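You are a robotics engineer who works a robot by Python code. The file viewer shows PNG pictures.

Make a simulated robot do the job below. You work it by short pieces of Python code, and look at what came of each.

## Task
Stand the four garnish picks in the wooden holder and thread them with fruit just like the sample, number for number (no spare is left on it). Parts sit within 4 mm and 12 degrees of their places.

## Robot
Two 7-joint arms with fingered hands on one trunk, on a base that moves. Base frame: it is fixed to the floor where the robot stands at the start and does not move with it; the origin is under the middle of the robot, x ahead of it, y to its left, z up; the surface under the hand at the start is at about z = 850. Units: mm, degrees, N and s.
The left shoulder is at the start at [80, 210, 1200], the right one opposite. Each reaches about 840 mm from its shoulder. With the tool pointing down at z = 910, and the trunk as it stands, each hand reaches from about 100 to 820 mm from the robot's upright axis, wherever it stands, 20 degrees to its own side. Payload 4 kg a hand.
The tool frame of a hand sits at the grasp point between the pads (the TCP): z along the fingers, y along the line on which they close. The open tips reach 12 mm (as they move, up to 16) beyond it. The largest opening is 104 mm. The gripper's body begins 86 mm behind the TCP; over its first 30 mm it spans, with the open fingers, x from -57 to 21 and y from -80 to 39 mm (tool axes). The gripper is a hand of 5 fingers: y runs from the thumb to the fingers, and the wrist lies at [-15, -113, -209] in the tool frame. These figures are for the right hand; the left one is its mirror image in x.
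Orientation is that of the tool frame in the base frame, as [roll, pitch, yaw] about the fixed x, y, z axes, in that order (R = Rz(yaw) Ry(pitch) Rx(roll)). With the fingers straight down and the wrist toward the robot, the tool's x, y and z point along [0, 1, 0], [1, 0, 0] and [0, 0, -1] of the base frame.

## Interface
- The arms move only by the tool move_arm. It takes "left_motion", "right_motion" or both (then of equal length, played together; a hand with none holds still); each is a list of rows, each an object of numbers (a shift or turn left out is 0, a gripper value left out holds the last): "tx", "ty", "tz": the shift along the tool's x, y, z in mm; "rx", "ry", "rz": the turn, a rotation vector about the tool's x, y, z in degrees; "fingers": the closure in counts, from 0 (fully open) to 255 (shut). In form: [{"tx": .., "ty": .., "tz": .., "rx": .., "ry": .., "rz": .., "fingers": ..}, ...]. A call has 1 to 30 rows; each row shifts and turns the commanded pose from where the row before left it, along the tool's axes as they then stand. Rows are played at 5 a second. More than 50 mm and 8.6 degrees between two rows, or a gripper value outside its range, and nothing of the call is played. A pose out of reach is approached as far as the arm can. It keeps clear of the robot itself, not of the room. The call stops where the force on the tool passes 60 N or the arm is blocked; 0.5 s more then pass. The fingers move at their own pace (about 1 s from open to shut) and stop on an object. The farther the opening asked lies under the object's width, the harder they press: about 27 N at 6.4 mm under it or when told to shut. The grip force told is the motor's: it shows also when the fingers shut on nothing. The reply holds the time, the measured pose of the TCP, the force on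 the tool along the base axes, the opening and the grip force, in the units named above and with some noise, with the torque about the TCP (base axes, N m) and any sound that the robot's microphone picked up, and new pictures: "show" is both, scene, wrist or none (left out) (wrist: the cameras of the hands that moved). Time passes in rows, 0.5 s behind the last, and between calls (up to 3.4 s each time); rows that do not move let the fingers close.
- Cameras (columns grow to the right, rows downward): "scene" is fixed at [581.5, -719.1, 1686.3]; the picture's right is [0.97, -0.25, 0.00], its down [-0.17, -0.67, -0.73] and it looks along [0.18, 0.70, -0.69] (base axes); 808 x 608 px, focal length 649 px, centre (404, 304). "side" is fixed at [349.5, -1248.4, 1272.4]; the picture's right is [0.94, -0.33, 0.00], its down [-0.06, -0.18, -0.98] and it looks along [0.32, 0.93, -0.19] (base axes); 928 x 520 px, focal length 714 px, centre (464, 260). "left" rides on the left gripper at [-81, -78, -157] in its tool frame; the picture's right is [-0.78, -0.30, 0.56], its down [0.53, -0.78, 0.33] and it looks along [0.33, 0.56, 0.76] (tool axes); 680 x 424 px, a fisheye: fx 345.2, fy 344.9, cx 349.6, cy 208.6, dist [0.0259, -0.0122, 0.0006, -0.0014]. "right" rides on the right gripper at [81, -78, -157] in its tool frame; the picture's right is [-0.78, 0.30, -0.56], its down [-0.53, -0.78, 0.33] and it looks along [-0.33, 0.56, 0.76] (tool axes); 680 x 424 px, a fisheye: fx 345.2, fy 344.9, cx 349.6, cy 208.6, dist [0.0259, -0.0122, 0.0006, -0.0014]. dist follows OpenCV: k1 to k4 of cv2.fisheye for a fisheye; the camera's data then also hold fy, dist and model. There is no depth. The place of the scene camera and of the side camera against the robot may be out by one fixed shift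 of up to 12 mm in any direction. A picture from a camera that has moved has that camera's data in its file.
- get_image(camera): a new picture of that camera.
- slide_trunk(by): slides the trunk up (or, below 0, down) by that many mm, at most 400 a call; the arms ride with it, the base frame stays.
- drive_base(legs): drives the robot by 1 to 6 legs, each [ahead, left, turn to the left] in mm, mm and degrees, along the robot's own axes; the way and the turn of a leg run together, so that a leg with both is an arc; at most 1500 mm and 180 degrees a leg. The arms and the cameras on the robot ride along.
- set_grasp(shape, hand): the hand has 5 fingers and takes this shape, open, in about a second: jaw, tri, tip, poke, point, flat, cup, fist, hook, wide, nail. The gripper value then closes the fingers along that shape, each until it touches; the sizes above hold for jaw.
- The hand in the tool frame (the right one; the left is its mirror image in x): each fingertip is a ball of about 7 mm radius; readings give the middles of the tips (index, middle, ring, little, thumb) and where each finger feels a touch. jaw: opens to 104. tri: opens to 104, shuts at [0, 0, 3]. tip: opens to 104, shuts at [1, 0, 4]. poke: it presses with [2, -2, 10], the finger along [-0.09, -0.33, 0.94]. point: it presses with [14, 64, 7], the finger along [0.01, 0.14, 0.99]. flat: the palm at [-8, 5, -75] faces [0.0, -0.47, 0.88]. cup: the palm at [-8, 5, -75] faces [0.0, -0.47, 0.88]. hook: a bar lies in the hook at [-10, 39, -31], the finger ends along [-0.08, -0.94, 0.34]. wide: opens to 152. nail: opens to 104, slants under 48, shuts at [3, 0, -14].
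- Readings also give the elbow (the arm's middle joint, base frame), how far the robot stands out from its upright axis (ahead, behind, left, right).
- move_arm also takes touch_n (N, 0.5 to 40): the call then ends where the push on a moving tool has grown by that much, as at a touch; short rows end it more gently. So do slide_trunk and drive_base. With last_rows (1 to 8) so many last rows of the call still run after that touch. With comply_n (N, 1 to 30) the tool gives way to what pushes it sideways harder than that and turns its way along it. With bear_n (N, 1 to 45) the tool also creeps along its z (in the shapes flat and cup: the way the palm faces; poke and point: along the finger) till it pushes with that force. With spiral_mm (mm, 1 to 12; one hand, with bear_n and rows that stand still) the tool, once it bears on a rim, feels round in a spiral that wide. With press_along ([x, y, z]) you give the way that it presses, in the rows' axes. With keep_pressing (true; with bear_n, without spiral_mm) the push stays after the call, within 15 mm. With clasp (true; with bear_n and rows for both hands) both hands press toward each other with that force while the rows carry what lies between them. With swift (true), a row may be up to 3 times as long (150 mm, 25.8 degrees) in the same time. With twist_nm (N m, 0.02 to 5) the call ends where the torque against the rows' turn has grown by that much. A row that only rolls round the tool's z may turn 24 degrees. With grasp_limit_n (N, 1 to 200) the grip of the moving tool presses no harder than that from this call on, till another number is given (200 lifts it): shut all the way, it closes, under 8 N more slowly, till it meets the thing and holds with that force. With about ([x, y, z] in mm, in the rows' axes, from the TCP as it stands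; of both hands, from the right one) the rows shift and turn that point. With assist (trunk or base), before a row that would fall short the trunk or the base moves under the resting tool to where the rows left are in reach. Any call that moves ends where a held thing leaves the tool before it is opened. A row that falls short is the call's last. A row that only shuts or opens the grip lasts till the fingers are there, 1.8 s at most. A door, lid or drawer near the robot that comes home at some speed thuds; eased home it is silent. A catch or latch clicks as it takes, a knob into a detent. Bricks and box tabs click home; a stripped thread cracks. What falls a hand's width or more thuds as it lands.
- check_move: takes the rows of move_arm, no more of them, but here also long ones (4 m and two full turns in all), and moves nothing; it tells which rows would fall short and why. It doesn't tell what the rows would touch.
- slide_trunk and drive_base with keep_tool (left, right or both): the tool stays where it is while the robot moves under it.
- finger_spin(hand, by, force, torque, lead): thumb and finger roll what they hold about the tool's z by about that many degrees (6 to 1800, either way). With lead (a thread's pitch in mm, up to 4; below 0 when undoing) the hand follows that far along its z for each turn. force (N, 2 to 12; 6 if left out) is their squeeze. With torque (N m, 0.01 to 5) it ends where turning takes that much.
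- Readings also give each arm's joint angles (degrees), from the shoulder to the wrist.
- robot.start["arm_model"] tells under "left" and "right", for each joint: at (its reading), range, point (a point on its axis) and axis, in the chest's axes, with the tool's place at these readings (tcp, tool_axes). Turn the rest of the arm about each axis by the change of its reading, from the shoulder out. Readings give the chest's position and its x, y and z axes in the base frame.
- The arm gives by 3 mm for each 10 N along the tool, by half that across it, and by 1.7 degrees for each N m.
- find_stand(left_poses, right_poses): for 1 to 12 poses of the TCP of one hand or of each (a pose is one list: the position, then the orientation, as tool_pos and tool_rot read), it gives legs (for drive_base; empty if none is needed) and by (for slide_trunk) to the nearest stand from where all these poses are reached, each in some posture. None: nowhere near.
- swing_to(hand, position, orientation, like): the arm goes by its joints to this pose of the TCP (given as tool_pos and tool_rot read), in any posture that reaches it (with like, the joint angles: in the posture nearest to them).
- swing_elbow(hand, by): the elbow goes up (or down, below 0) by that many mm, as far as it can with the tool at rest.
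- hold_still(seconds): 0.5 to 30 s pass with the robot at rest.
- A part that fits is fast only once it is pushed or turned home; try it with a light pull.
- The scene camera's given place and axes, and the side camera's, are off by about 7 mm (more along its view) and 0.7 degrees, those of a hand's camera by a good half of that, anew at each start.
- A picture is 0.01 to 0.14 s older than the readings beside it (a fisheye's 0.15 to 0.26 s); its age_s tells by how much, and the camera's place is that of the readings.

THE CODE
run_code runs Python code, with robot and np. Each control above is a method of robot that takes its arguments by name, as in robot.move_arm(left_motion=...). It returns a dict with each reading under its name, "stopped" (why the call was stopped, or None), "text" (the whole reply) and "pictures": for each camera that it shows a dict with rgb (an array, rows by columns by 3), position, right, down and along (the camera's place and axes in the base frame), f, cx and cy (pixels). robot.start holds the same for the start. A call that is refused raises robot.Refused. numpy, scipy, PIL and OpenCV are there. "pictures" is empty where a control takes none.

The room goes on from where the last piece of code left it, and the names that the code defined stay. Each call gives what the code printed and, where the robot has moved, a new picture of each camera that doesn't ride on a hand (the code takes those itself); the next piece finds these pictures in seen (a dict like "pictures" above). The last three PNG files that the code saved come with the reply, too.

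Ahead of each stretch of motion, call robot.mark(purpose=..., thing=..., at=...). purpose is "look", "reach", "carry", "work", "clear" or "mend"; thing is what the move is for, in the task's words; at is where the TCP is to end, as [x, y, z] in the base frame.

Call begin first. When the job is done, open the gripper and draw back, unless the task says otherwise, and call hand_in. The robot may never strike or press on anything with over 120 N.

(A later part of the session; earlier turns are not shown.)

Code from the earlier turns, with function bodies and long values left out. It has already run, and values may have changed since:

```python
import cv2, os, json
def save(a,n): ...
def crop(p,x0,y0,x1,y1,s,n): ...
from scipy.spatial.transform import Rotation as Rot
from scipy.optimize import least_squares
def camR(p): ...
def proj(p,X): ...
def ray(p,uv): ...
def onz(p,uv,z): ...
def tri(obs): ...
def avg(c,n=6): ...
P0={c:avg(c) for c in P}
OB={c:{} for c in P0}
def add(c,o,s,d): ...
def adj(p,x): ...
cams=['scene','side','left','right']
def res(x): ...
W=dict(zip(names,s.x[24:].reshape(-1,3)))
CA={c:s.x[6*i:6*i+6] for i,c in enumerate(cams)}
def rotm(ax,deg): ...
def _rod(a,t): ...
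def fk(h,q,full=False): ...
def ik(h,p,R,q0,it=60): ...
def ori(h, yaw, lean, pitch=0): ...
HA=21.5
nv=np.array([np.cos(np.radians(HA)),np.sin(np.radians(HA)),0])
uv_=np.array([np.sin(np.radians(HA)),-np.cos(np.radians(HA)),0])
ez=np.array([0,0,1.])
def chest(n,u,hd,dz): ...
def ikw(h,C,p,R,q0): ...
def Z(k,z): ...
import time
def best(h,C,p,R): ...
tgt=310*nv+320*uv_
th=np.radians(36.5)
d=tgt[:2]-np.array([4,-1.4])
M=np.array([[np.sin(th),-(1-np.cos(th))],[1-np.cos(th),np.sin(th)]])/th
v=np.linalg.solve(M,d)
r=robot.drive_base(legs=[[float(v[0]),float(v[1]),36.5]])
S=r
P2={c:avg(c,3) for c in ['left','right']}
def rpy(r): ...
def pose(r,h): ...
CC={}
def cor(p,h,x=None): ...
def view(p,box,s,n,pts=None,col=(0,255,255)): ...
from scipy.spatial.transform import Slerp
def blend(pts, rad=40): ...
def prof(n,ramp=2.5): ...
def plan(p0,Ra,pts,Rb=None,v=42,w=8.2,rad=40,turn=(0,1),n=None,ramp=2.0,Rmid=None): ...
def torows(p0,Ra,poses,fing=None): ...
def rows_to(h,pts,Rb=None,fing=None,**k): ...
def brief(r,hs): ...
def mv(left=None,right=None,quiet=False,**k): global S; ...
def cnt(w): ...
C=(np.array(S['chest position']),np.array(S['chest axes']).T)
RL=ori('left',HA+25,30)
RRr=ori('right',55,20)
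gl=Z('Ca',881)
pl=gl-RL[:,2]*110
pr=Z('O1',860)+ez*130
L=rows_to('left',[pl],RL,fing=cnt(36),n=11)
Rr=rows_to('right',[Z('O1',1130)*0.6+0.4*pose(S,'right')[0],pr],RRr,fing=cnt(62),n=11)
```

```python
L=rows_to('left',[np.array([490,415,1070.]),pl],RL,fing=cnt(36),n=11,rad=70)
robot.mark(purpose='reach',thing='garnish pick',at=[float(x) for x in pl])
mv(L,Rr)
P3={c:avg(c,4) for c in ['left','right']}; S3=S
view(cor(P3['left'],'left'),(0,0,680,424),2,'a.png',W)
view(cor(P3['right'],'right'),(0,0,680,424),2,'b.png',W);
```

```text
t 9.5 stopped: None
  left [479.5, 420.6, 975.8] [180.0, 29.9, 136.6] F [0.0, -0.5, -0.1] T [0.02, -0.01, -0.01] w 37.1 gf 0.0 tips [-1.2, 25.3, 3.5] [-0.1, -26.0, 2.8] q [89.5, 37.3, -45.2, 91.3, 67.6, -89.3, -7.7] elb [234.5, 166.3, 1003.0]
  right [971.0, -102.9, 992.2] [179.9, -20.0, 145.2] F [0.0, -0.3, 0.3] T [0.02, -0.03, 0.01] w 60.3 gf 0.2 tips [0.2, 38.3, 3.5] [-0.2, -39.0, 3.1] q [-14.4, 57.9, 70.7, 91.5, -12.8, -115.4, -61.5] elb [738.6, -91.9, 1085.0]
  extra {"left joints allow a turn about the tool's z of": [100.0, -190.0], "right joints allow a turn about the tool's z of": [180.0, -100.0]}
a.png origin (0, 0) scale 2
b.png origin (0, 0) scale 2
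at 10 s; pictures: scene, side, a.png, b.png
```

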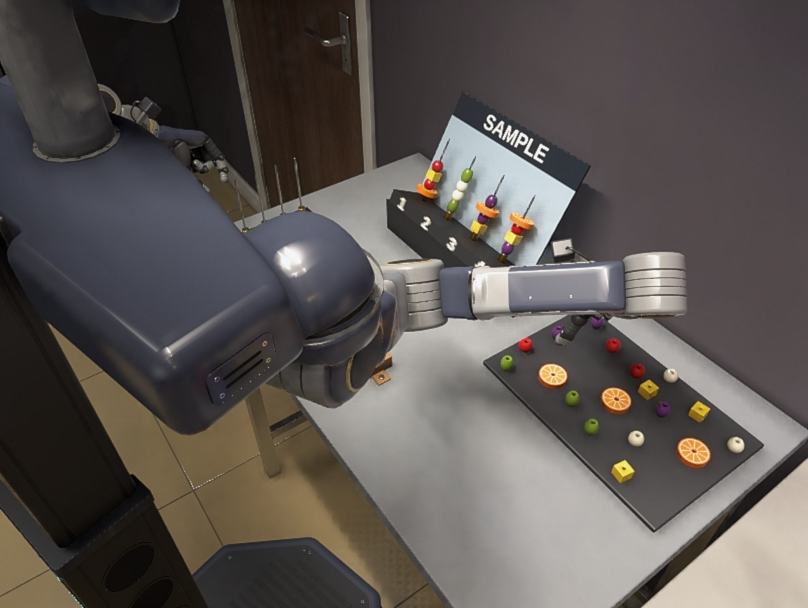

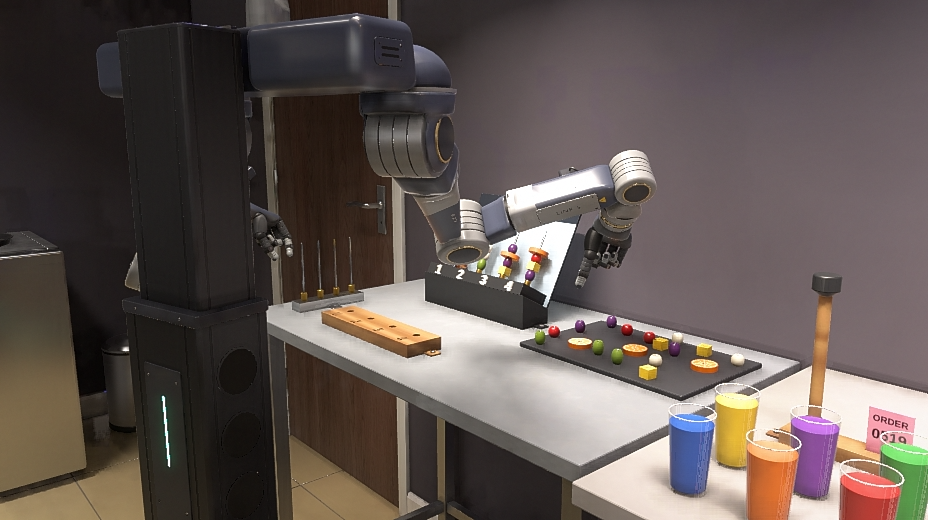

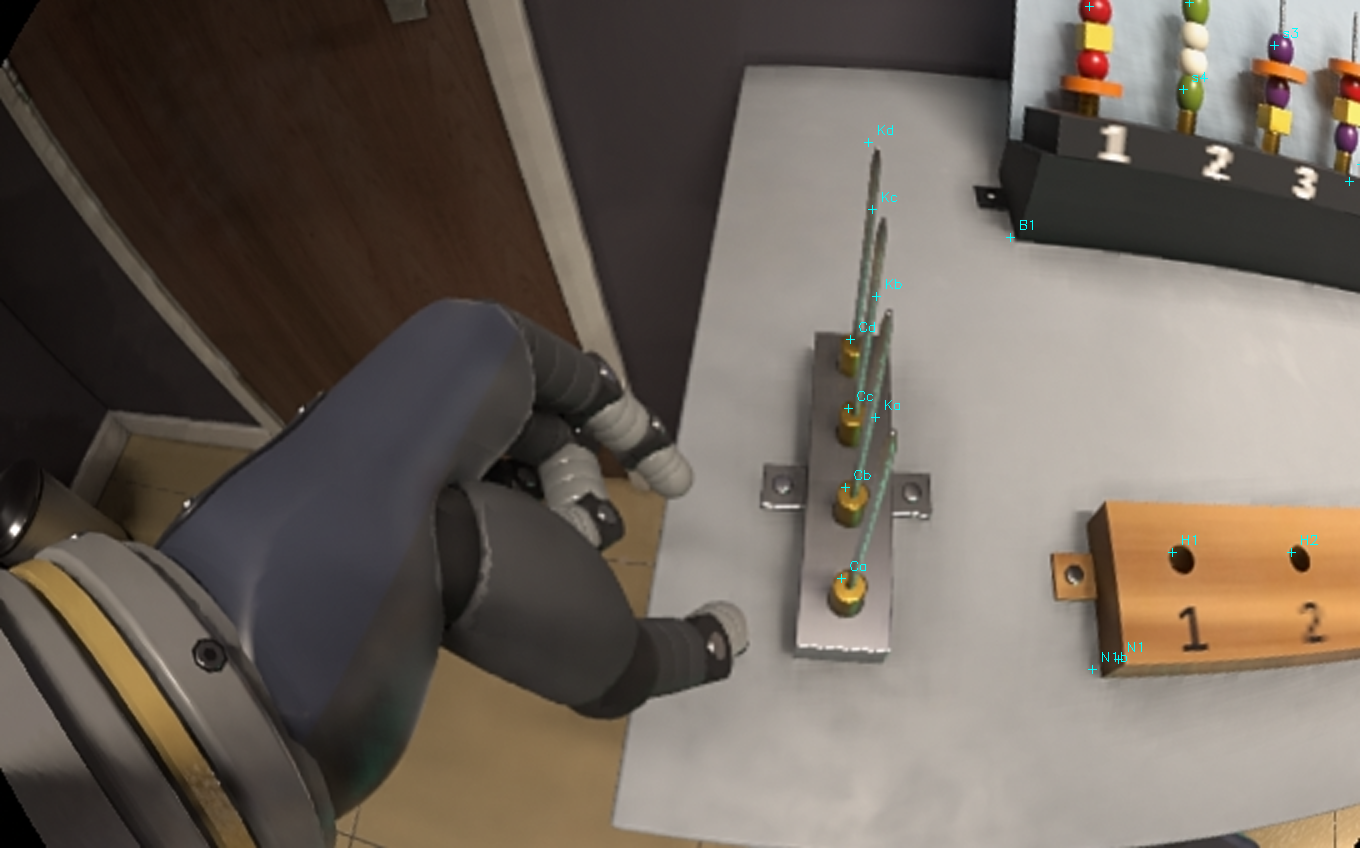

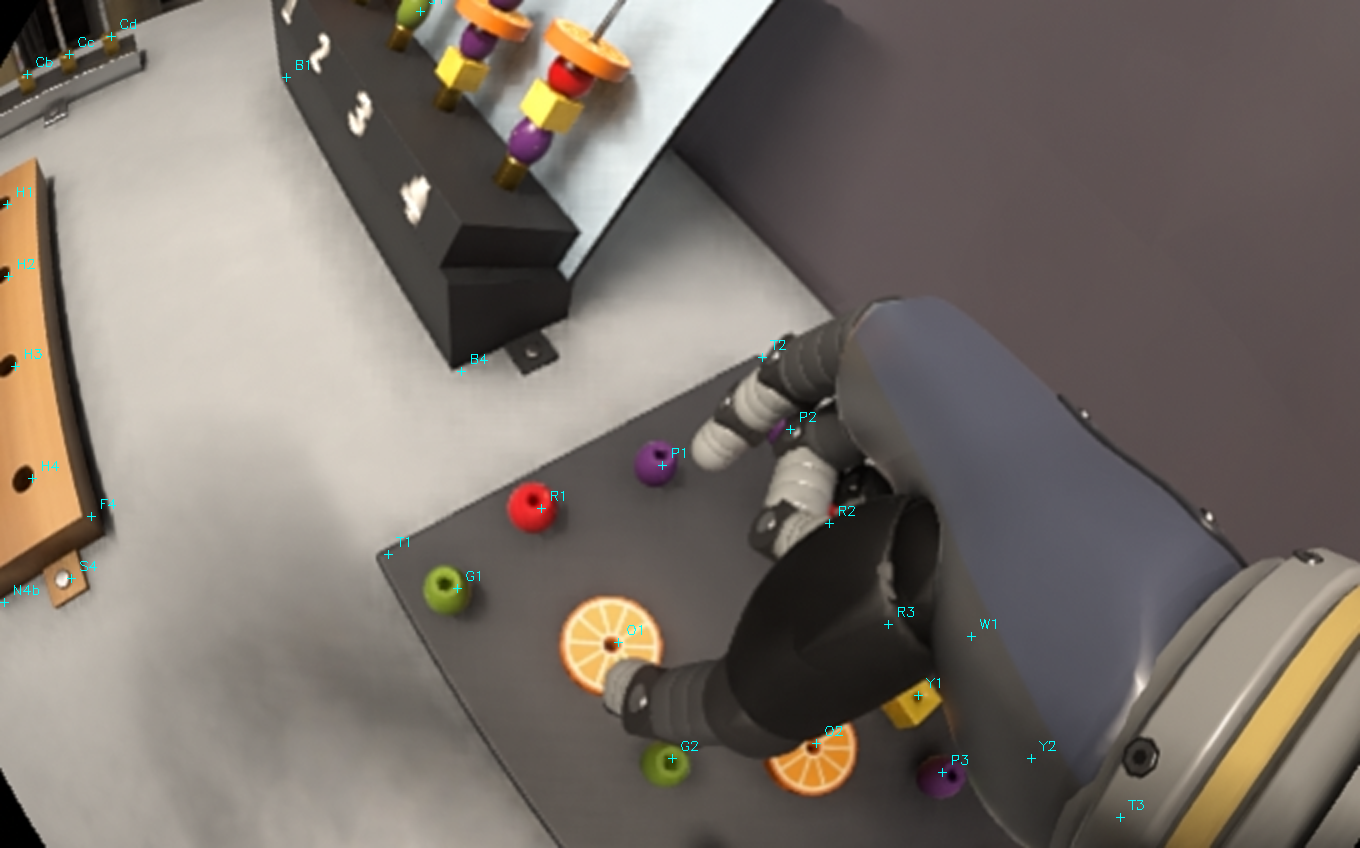

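```python
def tipsW(r,h):
    p,R=pose(r,h); t=np.array(r[h+'_fingertips']); return {'i':p+R@t[0],'t':p+R@t[4]}
view(P3['left'],(300,60,480,335),5,'a.png',tipsW(S3,'left'))
view(P3['left'],(480,0,680,345),4,'b.png')
view(P3['right'],(180,160,490,410),4,'c.png',tipsW(S3,'right'));
```

```text
a.png origin (300, 60) scale 5
b.png origin (480, 0) scale 4
c.png origin (180, 160) scale 4
at 10 s; pictures: a.png, b.png, c.png
```

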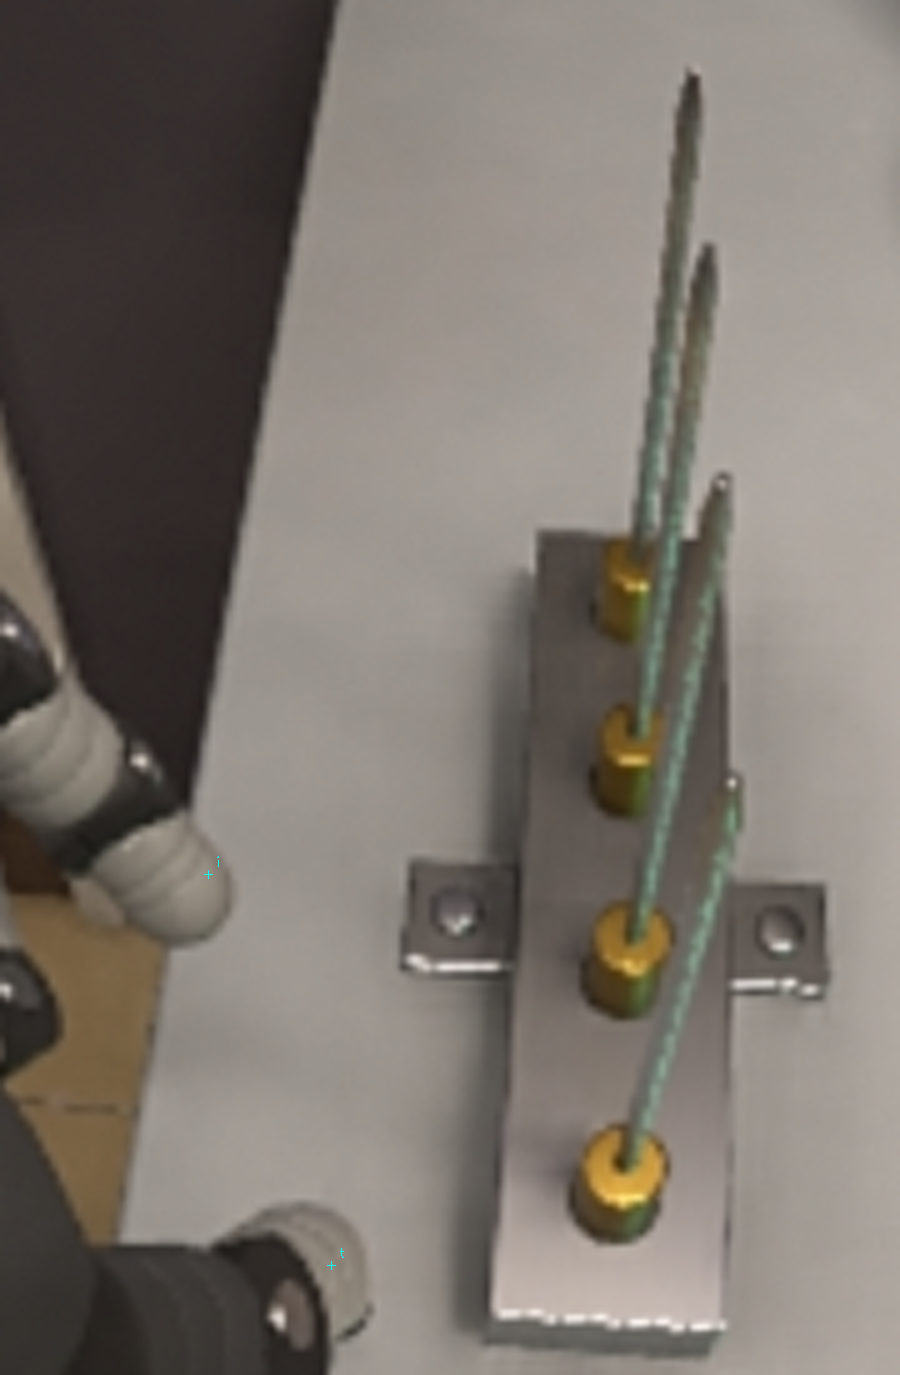

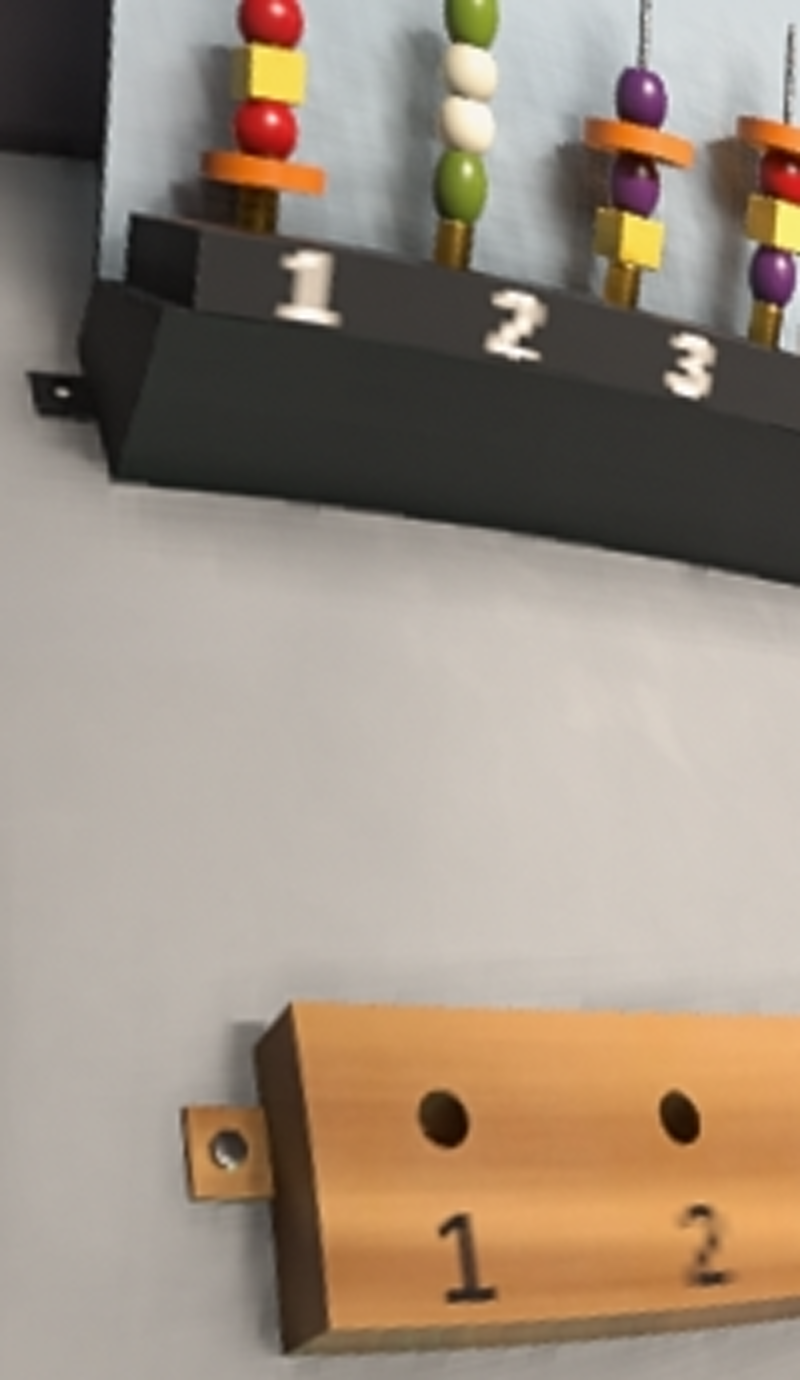

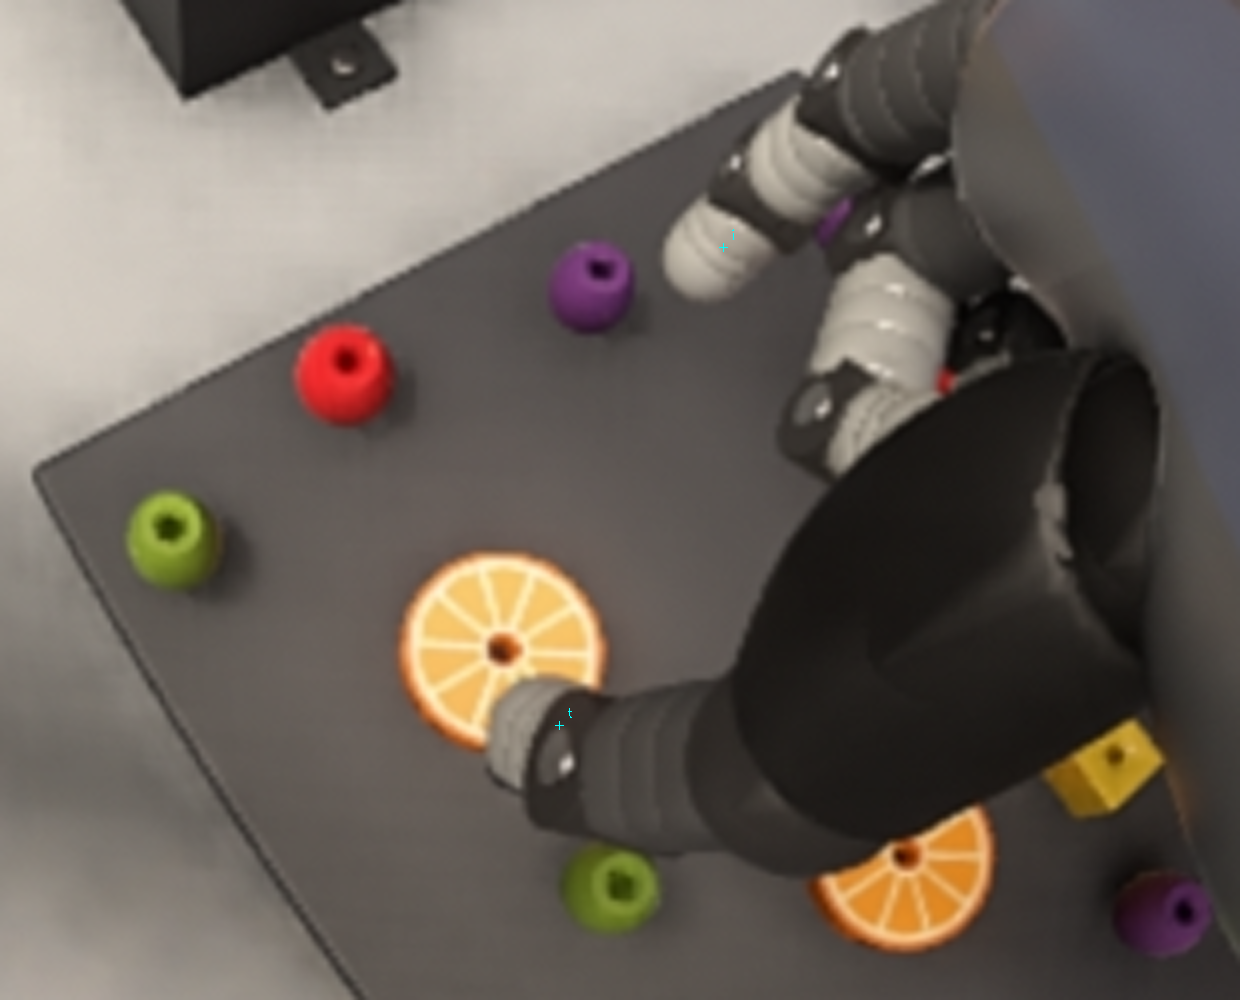

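```python
print(robot.get_image(camera='left').keys())
VW=[]   # views: dict(cam,p,pre,obs,tips)
def addv(cam,p,pre=False):
    v=dict(cam=cam,p={k:x for k,x in p.items() if k!='rgb'},img=p['rgb'],pre=pre,obs={},fix=[]); VW.append(v); return v
def ob(v,o,s,d,sig=0.35):
    for k,x in d.items(): v['obs'][k]=(np.array(o)+np.array(x)/s,sig)
for c in cams:
    v=addv(c,P0[c],True); v['obs']={k:(x,0.4) for k,x in OB[c].items()}
v=addv('left',P2['left'])
ob(v,(375,245),4,dict(H1=(722,314),H2=(949,246),H3=(1164,168),F1=(593,255),N1=(637,491),Ka=(102,515),Kb=(84,359),Kc=(65,210),Kd=(51,71),Ca=(254,485),Cb=(238,365),Cc=(220,249),Cd=(203,137)),0.5)
ob(v,(440,0),5,dict(s1=(167,373),s2=(399,207),s3=(665,158),s4=(477,414),B1=(226,910),B4=(1138,570),T2=(1071,162)),0.5)
v=addv('right',P2['right'])
ob(v,(40,20),4,dict(s1=(330,238),s2=(520,375),s3=(679,617),s4=(414,535),B1=(55,532)),0.6)
v=addv('left',P3['left'])
ob(v,(300,60),5,dict(Ca=(625,1163),Cb=(634,935),Cc=(634,732),Kd=(693,68),Kc=(710,242),Kb=(724,473),Ka=(734,772)))
ob(v,(480,0),4,dict(H1=(443,1119),H2=(680,1116),F1=(293,1002),N1=(330,1331),N1b=(284,1356),B1=(113,480),s1=(270,20),s3=(641,97),s4=(460,186)))
tw=tipsW(S3,'left'); v['fix']=[(tw['i'],np.array([300,60])+np.array([183,893])/5,1.5),(tw['t'],np.array([300,60])+np.array([305,1272])/5,1.8)]
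v=addv('right',P3['right'])
ob(v,(180,160),4,dict(G1=(174,541),R1=(345,374),P1=(592,287),O1=(503,650),G2=(611,886),O2=(906,855),Y1=(1115,755),P3=(1163,913),T1=(33,470),T2=(797,70),B4=(186,100)))
tw=tipsW(S3,'right'); v['fix']=[(tw['i'],np.array([180,160])+np.array([706,258])/4,1.5),(tw['t'],np.array([180,160])+np.array([545,735])/4,1.8)]
vR3=v
view(P3['right'],(0,0,230,320),4,'a.png')
view(P2['right'],(200,275,460,424),5,'b.png');
```

```text
dict_keys(['stopped', 'text', 'taken', 'pictures'])
a.png origin (0, 0) scale 4
b.png origin (200, 275) scale 5
at 10 s; pictures: a.png, b.png
```

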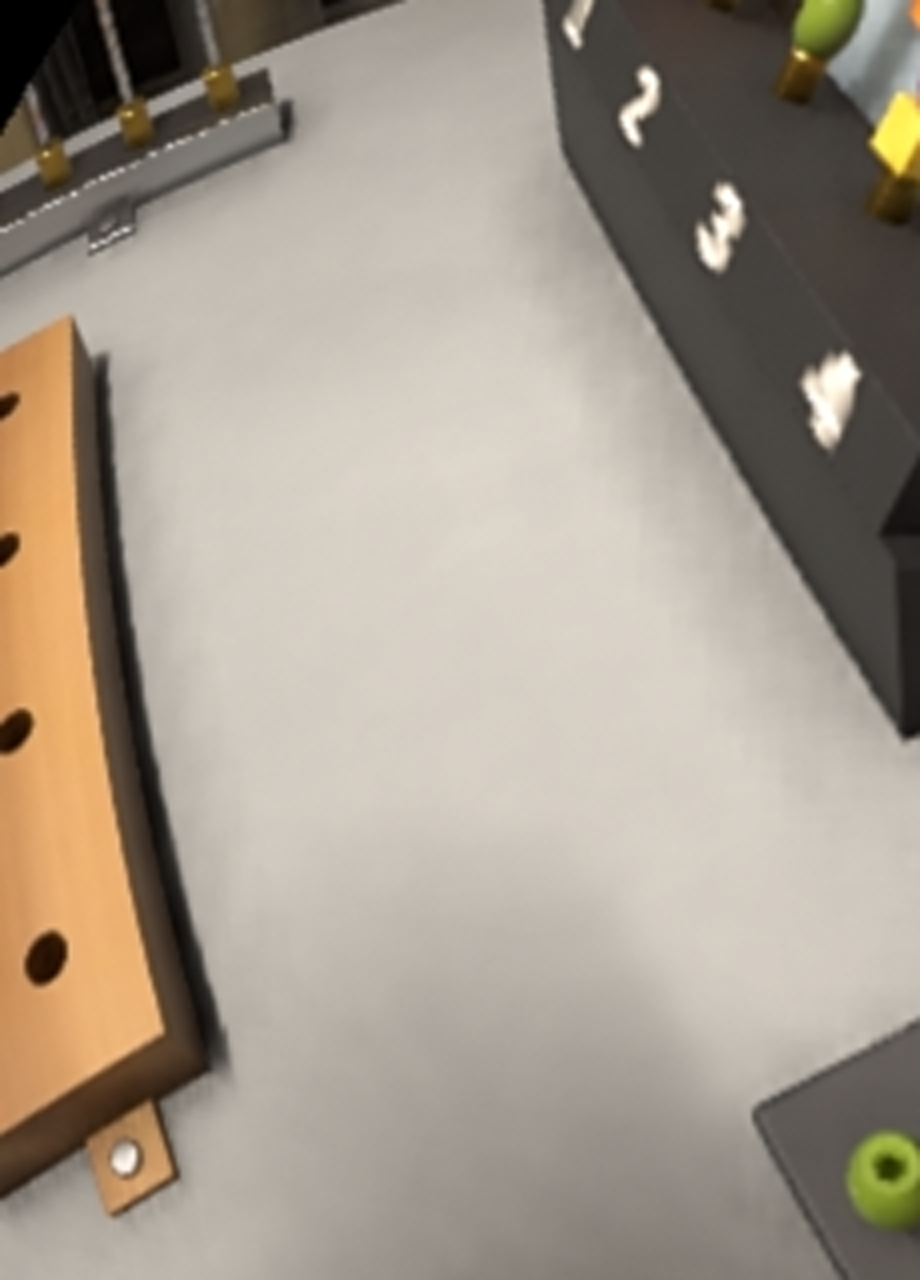

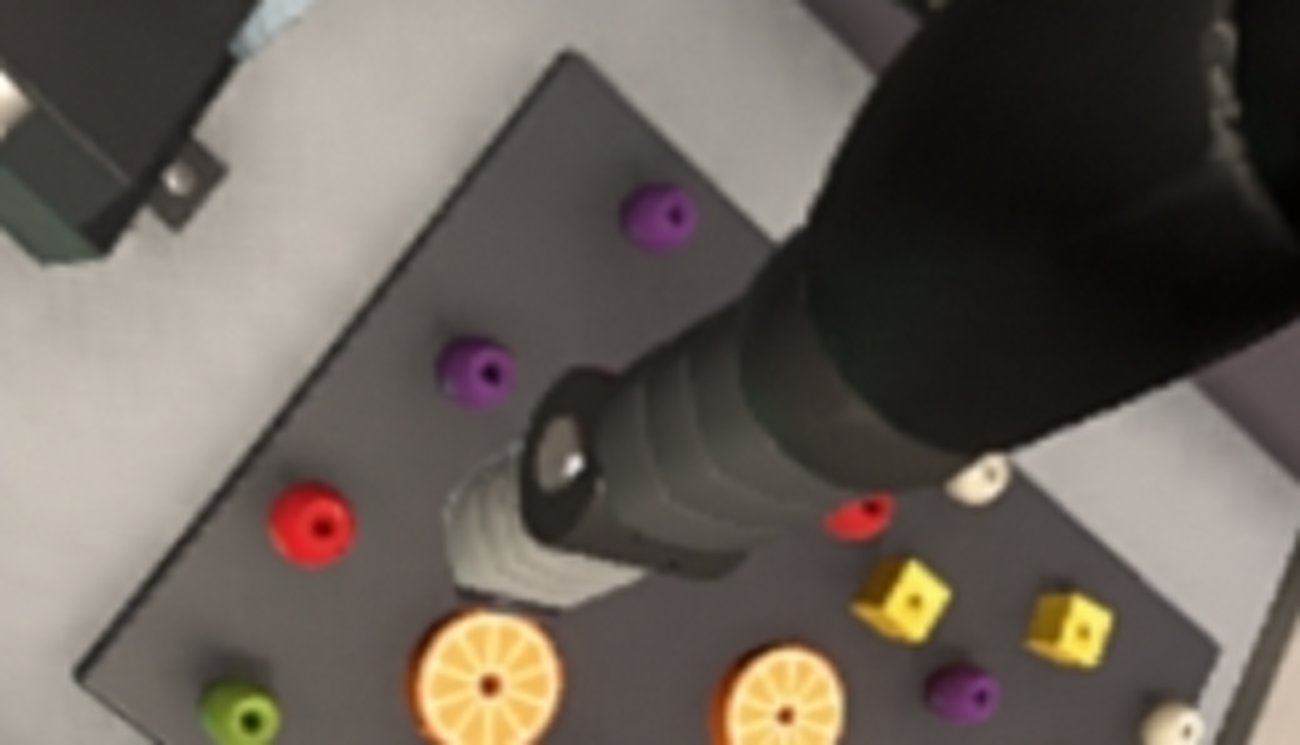

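```python
ob(vR3,(0,0),4,dict(H4=(46,958),F4=(165,1031),F1=(72,317),S4=(125,1157),B1=(563,157),F4b=(211,1068),Cb=(50,146),Cc=(133,107),Cd=(218,70)),0.5)
ob(VW[5],(200,275),5,dict(P2=(659,216),P1=(475,372),R1=(311,524),G1=(239,714),O1=(490,685),O2=(786,715),Y1=(914,601),Y2=(1082,633),P3=(962,693),T1=(82,675),T2=(570,50),T3=(1222,648),W3=(1172,729)),0.45)
from scipy.sparse import lil_matrix
PLANES=[['H1','H2','H3','H4','F4','N4','N1','F1'],['Ca','Cb','Cc','Cd'],['T1','T2','T3','T4'],['N4b','N1b','B1','B4','F4b'],['O1','O2','O3'],['Y1','Y2','Y3'],['G1','G2','G3'],['P1','P2','P3'],['R1','R2','R3'],['W1','W2','W3']]
CC['scene']=np.zeros(6);CC['side']=np.zeros(6);PRE=np.zeros(4)
def vcam(v,cc=None,pre=None,dv=None):
    q=cor(v['p'],v['cam'],CC[v['cam']] if cc is None else cc)
    if v['cam'] in('left','right'):
        dv=v.get('dv',np.zeros(6)) if dv is None else dv
        q=adj(q,dv)
        if v['pre']:
            pre=PRE if pre is None else pre
            Rz=rotm(ez,pre[3]); c0=np.array([400,-180,0.]); q=adj(q,np.r_[Rz@(q['position']-c0)+c0-q['position']+pre[:3],0,0,pre[3]])
    return q
def BA(verbose=True):
    global PRE
    cnts={}
    for v in VW:
        for k in v['obs']: cnts[k]=cnts.get(k,0)+1
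    nm=sorted(k for k in cnts if cnts[k]>=2); ix={k:i for i,k in enumerate(nm)}
    X0=np.array([W[k] if k in W else tri([(vcam(v),v['obs'][k][0]) for v in VW if k in v['obs']]) for k in nm])
    nV=len(VW); o1=28; o2=28+6*nV
    pk=[]
    for v in VW:
        ks=[k for k in v['obs'] if k in ix]; pk.append((ks,[ix[k] for k in ks],np.array([v['obs'][k][0] for k in ks]).reshape(-1,2),np.array([v['obs'][k][1] for k in ks])[:,None]))
    def res(x,sp=False):
        X=x[o2:].reshape(-1,3);r=[];dep=[]
        for i,c in enumerate(cams):
            s=(8,0.5) if i<2 else (2.5,0.3)
            r+=list(x[6*i:6*i+3]/s[0])+list(x[6*i+3:6*i+6]/s[1])
            if sp: dep+=[[6*i+j] for j in range(6)]
        r+=list(x[24:28]/np.array([3,3,0.7,0.3]))
        if sp: dep+=[[24+j] for j in range(4)]
        for j,v in enumerate(VW):
            i=cams.index(v['cam']); dv=x[o1+6*j:o1+6*j+6]
            r+=list(dv[:3]/0.35)+list(dv[3:]/0.08)
            q=vcam(v,x[6*i:6*i+6],x[24:28],dv); ks,ids,U,sg=pk[j]
            base=list(range(6*i,6*i+6))+list(range(o1+6*j,o1+6*j+6))+([24,25,26,27] if v['pre'] else [])
            if sp: dep+=[[o1+6*j+a] for a in range(6)]
            if ids:
                r+=list(((np.atleast_2d(proj(q,X[ids]))-U)/sg).ravel())
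                if sp:
                    for a in ids: dep+=[base+[o2+3*a,o2+3*a+1,o2+3*a+2]]*2
            for Xf,u,s in v['fix']:
                r+=list((proj(cor(v['p'],v['cam'],x[6*i:6*i+6]),Xf)-u)/s)
                if sp: dep+=[base]*2
        for g in PLANES:
            g=[ix[k] for k in g if k in ix]
            if len(g)>1:
                z=X[g,2]; r+=list((z-z.mean())/0.3)
                if sp: dep+=[[o2+3*a+2 for a in g]]*len(g)
        return (np.array(r),dep) if sp else np.array(r)
    x0=np.r_[np.concatenate([CC[c] for c in cams]),PRE,np.concatenate([v.get('dv',np.zeros(6)) for v in VW]),X0.ravel()]
    r,dep=res(x0,True); J=lil_matrix((len(r),len(x0)))
    for a,d in enumerate(dep): J[a,d]=1
    from scipy.optimize._numdiff import approx_derivative,group_columns
    gr=group_columns(J)
    jac=lambda x: approx_derivative(res,x,method='2-point',abs_step=1e-4,sparsity=(J,gr)).toarray()
    s=least_squares(res,x0,jac=jac,loss='soft_l1',f_scale=1.5,max_nfev=25)
    x=s.x; sd=np.sqrt(np.diag(np.linalg.inv(s.jac.T@s.jac)))
    for i,c in enumerate(cams): CC[c]=x[6*i:6*i+6]
    PRE=x[24:28]
    for j,v in enumerate(VW): v['dv']=x[o1+6*j:o1+6*j+6]
    W.update(dict(zip(nm,x[o2:].reshape(-1,3)))); SD.update(dict(zip(nm,sd[o2:].reshape(-1,3))))
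    if verbose:
        print('rms',np.sqrt(np.mean(s.fun**2)),'pre',PRE)
        for i,c in enumerate(cams): print(c,CC[c],sd[6*i:6*i+6])
        for j,v in enumerate(VW):
            q=vcam(v); e={k:np.linalg.norm(proj(q,W[k])-v['obs'][k][0]) for k in v['obs'] if k in ix}
            bad={k:round(a,1) for k,a in e.items() if a>1.0}
            fx=[proj(cor(v['p'],v['cam']),Xf)-u for Xf,u,s in v['fix']]
            if bad or fx: print(j,v['cam'],v['dv'],bad,fx)
SD={}
t0=time.time();BA();print(time.time()-t0)
for k in ['Ca','Cb','Cc','Cd','Ka','Kb','Kc','Kd','H1','H2','H3','H4','N1b','O1','T1']: print(k,W[k],SD[k])
```

```text
rms 0.7036703870155055 pre [-1.46  0.15  0.05  0.02]
scene [-0.06 -2.17 22.53 -0.46 -0.65  0.04] [2.75 2.3  2.39 0.11 0.13 0.1 ]
side [-0.25  0.66 -4.55  0.27 -0.18  0.28] [3.4  2.35 3.12 0.08 0.12 0.07]
left [ 1.18 -1.02 -2.15 -0.09  0.17  0.05] [0.9  0.88 1.44 0.1  0.11 0.11]
right [ 2.58 -1.41  3.65  0.12  0.28  0.35] [0.88 0.75 1.27 0.1  0.1  0.11]
0 scene [ 0. -0. -0. -0.  0.  0.] {'T4': np.float64(1.9)} []
4 left [-0.06 -0.16  0.26 -0.03 -0.02  0.02] {'N1': np.float64(1.2)} []
5 right [-0.22  0.52  0.48  0.07 -0.05  0.08] {'T1': np.float64(1.1)} []
6 left [-0.1   0.72 -0.41  0.13  0.07  0.04] {} [array([ 2.19, -2.86]), array([ 1.99, -1.25])]
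7 right [ 1.44 -0.33 -1.06 -0.07 -0.05 -0.  ] {'B1': np.float64(1.0)} [array([-1.36,  0.76]), array([-2.88,  3.54])]
2.6641082763671875
Ca [519.83 381.28 887.03] [0.99 1.13 1.38]
Cb [559.16 396.78 886.98] [0.99 1.13 1.37]
Cc [598.47 412.9  886.92] [1.02 1.16 1.37]
Cd [637.18 426.86 887.02] [1.05 1.26 1.38]
Ka [ 520.02  381.25 1005.62] [0.98 1.07 1.32]
Kb [ 559.16  396.68 1005.82] [1.01 1.07 1.34]
Kc [ 598.68  412.21 1005.46] [0.99 1.07 1.3 ]
Kd [ 637.36  427.74 1005.28] [1.02 1.09 1.31]
H1 [601.53 237.09 872.93] [0.92 1.01 1.31]
H2 [630.49 164.09 872.95] [0.92 0.97 1.32]
H3 [659.29  91.07 872.89] [0.98 0.93 1.32]
H4 [687.77  18.43 872.91] [1.01 0.9  1.31]
N1b [540.79 253.62 847.99] [0.96 1.09 1.35]
O1 [ 973.27 -101.19  864.94] [1.24 0.97 1.4 ]
T1 [877.96 -38.08 854.61] [1.14 0.9  1.38]
at 10 s; pictures: none, as the robot has not moved
```

```python
def topview(p,c,half,s,n=None,z=None,marks=None,yaw=0):
    # orthographic resample of plane z around c; picture up = heading yaw
    z=c[2] if z is None else z
    N=int(2*half*s); g=(np.arange(N)+0.5)/s-half
    f=np.array([np.cos(np.radians(yaw)),np.sin(np.radians(yaw)),0]); rt=np.array([f[1],-f[0],0])
    A,B=np.meshgrid(g,-g); X=np.r_[c[:2],z]+A.reshape(-1,1)*rt+B.reshape(-1,1)*f
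    u=(proj(p,X)-0.5).astype(np.float32)
    im=cv2.remap(p['rgb'],u[:,0].reshape(N,N),u[:,1].reshape(N,N),cv2.INTER_CUBIC).copy()
    if marks is not None:
        for rr in marks: cv2.circle(im,(N//2,N//2),int(round(rr*s)),(0,255,255),1)
        cv2.drawMarker(im,(N//2,N//2),(0,255,255),cv2.MARKER_CROSS,7,1)
    if n: save(im,n)
    return im
def vp(v): 
    q=vcam(v); q['rgb']=v['img']; return q
ims=[topview(vp(VW[6]),W['Ca'],16,10,marks=[7]),topview(vp(VW[6]),W['Ca'],16,10,z=870,marks=[7]),topview(vp(VW[6]),W['H1'],16,10,marks=[7.5]),topview(vp(VW[7]),W['H4'],16,10,marks=[7.5])]
ims2=[topview(vp(VW[4]),W['Cb'],16,10,marks=[7]),topview(vp(VW[4]),W['H1'],16,10,marks=[7.5]),topview(vp(VW[3]),W['H3'],16,10,marks=[7.5]),topview(vp(VW[3]),W['H4'],16,10,marks=[7.5])]
save(np.vstack([np.hstack(ims),np.hstack(ims2)]),'a.png')
print(tri([(vcam(VW[6]),np.array([300,60])+np.array([726,1325])/5),(vcam(VW[2]),np.array([285,210])+np.array([1112,730])/8),(vcam(VW[1]),np.array([280,220])+np.array([122,505])/6)]))
```

```text
[507.49 353.9  868.49]
at 10 s; pictures: a.png
```

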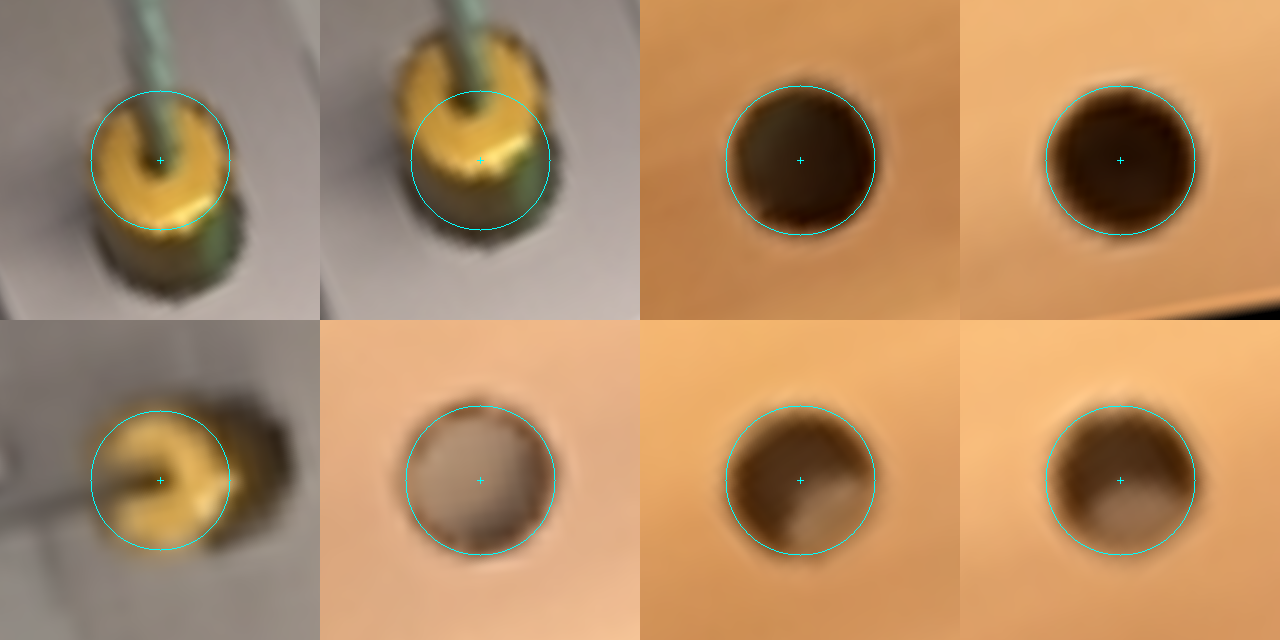

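```python
TIPZ=3.2
def tcp_for(X,R,off=(0,0,TIPZ)): return np.array(X)-R@np.array(off,float)
g=tcp_for(Z('Ca',881.5),RL)
robot.mark(purpose='reach',thing='garnish pick',at=[float(x) for x in g])
mv(left=rows_to('left',[g],RL,fing=cnt(30),v=30))
P4=avg('left',4);S4=S
q=cor(P4,'left')
view(q,(290,60,470,360),4,'a.png',{**{k:W[k] for k in ['Ca','Cb','Cc','Cd','Ka','Kb','Kc','Kd']},**tipsW(S,'left')})
view(q,(440,0,680,424),3,'b.png',W);
```

```text
t 11.1 stopped: None
  left [517.1, 382.4, 886.0] [180.0, 29.9, 136.6] F [0.0, -0.3, -0.1] T [0.01, -0.01, 0.02] w 26.6 gf 0.1 tips [-0.2, 22.6, 4.7] [0.1, -24.0, 2.8] q [91.1, 20.9, -50.2, 91.7, 56.6, -81.2, -16.0] elb [274.2, 107.2, 966.8]
  extra {"left joints allow a turn about the tool's z of": [150.0, -180.0]}
a.png origin (290, 60) scale 4
b.png origin (440, 0) scale 3
at 11 s; pictures: scene, side, a.png, b.png
```

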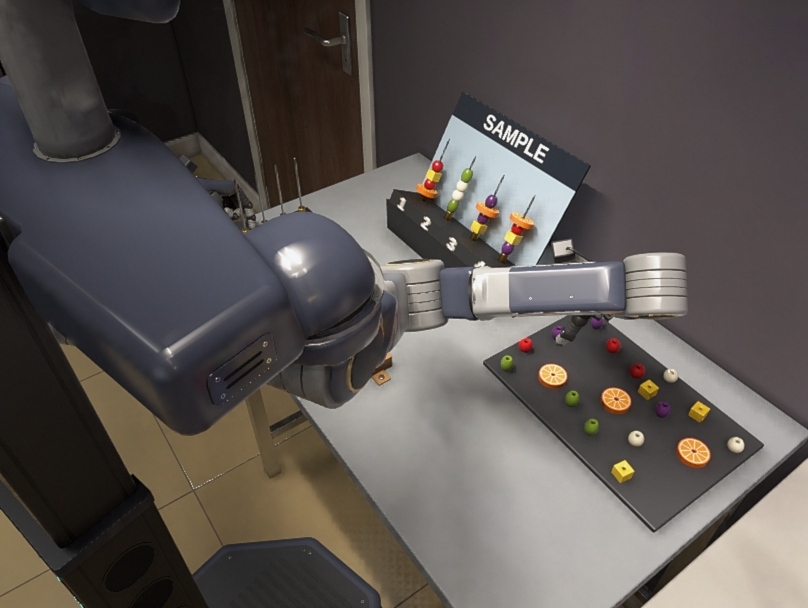

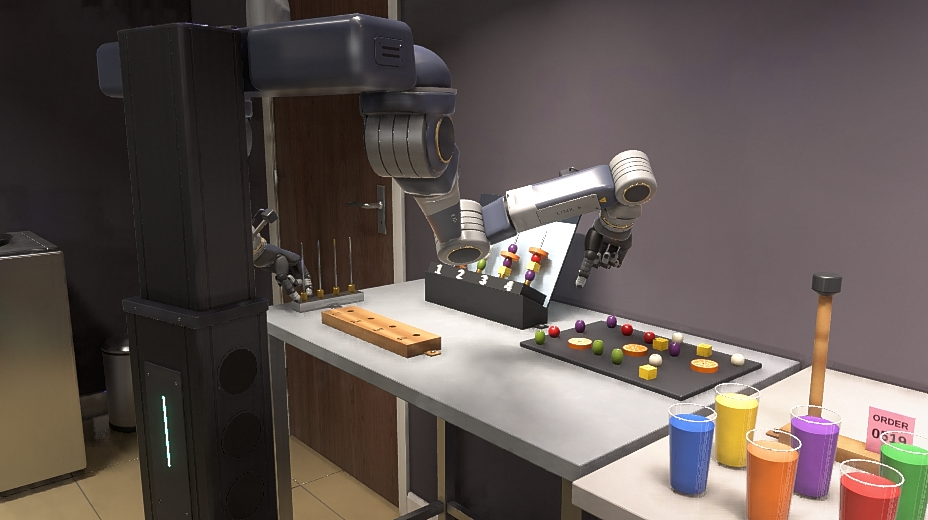

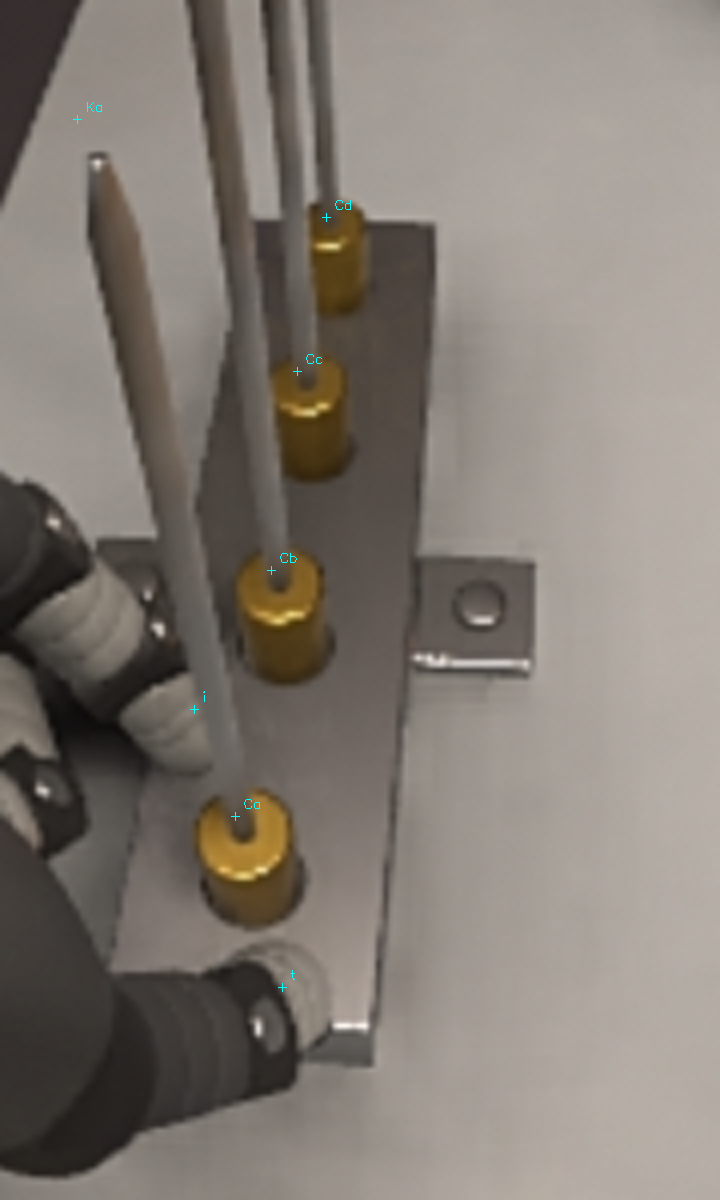

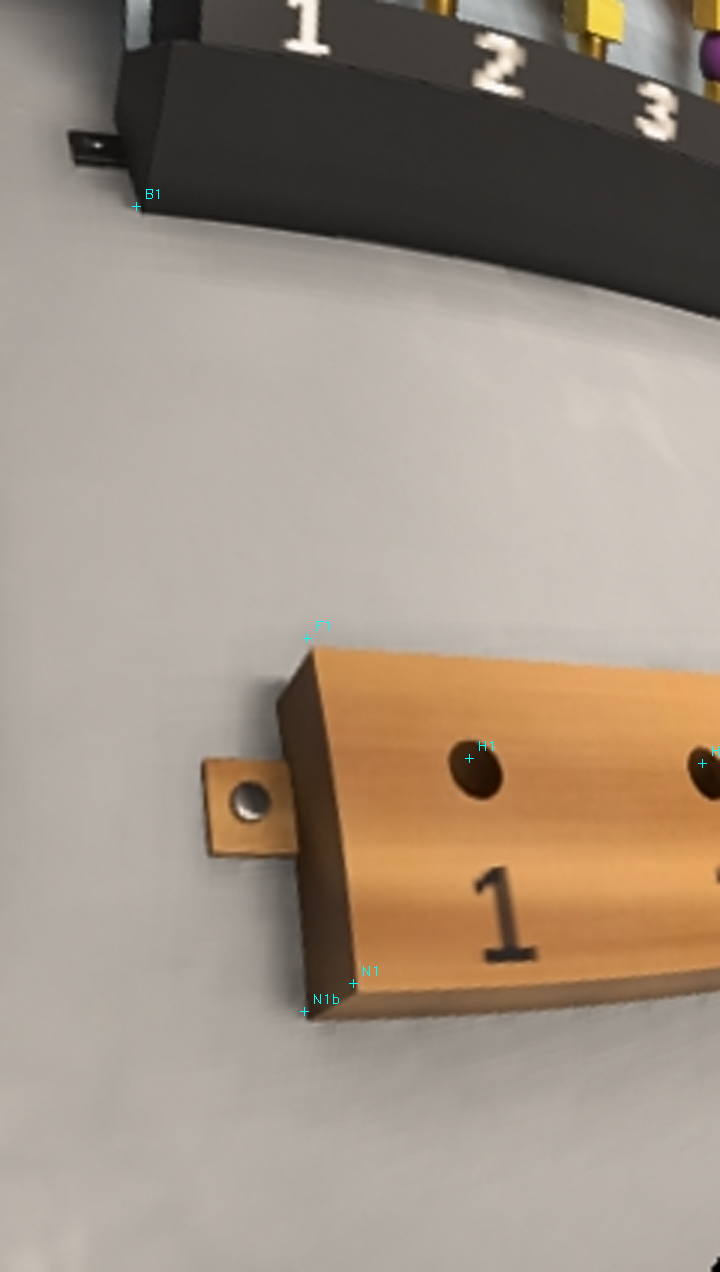

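```python
P4b=avg('left',4)
print(P4['position'],P4b['position'],P4['along'],P4b['along'],P4['age_s'],P4b['age_s'])
for i in range(3):
    r=robot.get_image(camera='left'); print(r['taken'],r['pictures']['left']['position'],r['pictures']['left']['age_s'])
q=cor(P4b,'left')
view(q,(290,60,470,360),4,'a.png',{**{k:W[k] for k in ['Ca','Cb','Cc','Cd','Ka','Kb','Kc','Kd']}})
print(np.abs(P4['rgb'].astype(int)-P4b['rgb']).mean())
```

```text
[ 457.2  327.9 1062.3] [ 457.2  327.9 1062.3] [ 0.45  0.34 -0.83] [ 0.45  0.34 -0.83] 0.19 0.19
 [ 457.2  327.9 1062.3] 0.19
 [ 457.2  327.9 1062.3] 0.19
 [ 457.2  327.9 1062.3] 0.19
a.png origin (290, 60) scale 4
0.45930447650758416
at 11 s; pictures: a.png
```

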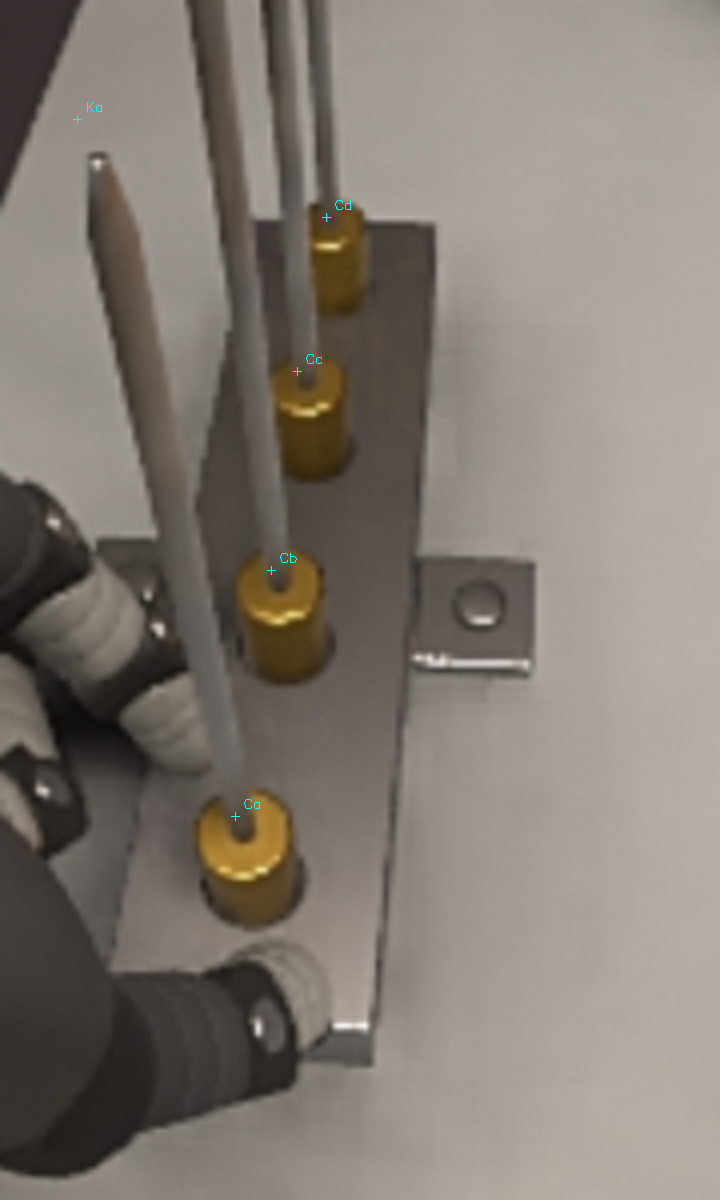

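```python
S=robot.hold_still(seconds=0.5); brief(S,['left','right']); print(g, S['chest position'],S['robot x, y, heading'])
P4b=avg('left',4);S4=S; P4r=avg('right',4)
print(P4['position'],P4b['position'],P3['right']['position'],P4r['position'])
q=cor(P4b,'left')
view(q,(290,60,470,360),4,'a.png',{**{k:W[k] for k in ['Ca','Cb','Cc','Cd','Ka','Kb','Kc','Kd']},**tipsW(S,'left')})
view(q,(440,0,680,424),3,'b.png',W);
view(cor(P4r,'right'),(180,160,490,410),4,'c.png',W);
```

```text
t 11.6 stopped: None
  left [517.1, 382.5, 886.0] [180.0, 29.9, 136.6] F [-0.2, 0.4, -0.6] T [0.03, -0.02, -0.01] w 26.6 gf 0.1 tips [-0.2, 22.6, 4.7] [0.1, -24.0, 2.8] q [91.1, 20.9, -50.2, 91.7, 56.6, -81.2, -16.0] elb [274.2, 107.2, 966.8]
  right [971.1, -103.1, 992.0] [179.9, -20.0, 145.1] F [0.6, 0.5, -0.2] T [-0.05, 0.0, 0.0] w 60.3 gf 0.1 tips [0.2, 38.3, 3.5] [-0.2, -39.0, 3.1] q [-14.4, 57.9, 70.7, 91.5, -12.8, -115.4, -61.5] elb [738.6, -91.9, 1085.0]
  extra {'left_mean force': [-0.2, -0.11, -0.36], 'right_mean force': [0.44, -0.13, -0.28]}
[518.67 382.38 884.27] [408.1, -175.4, 1249.2] [411.6, -176.4, 36.7]
[ 457.2  327.9 1062.3] [ 457.3  327.9 1062.4] [ 909.5 -152.1 1167.5] [ 909.8 -152.3 1167.4]
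a.png origin (290, 60) scale 4
b.png origin (440, 0) scale 3
c.png origin (180, 160) scale 4
at 12 s; pictures: scene, side, a.png, b.png, c.png
```

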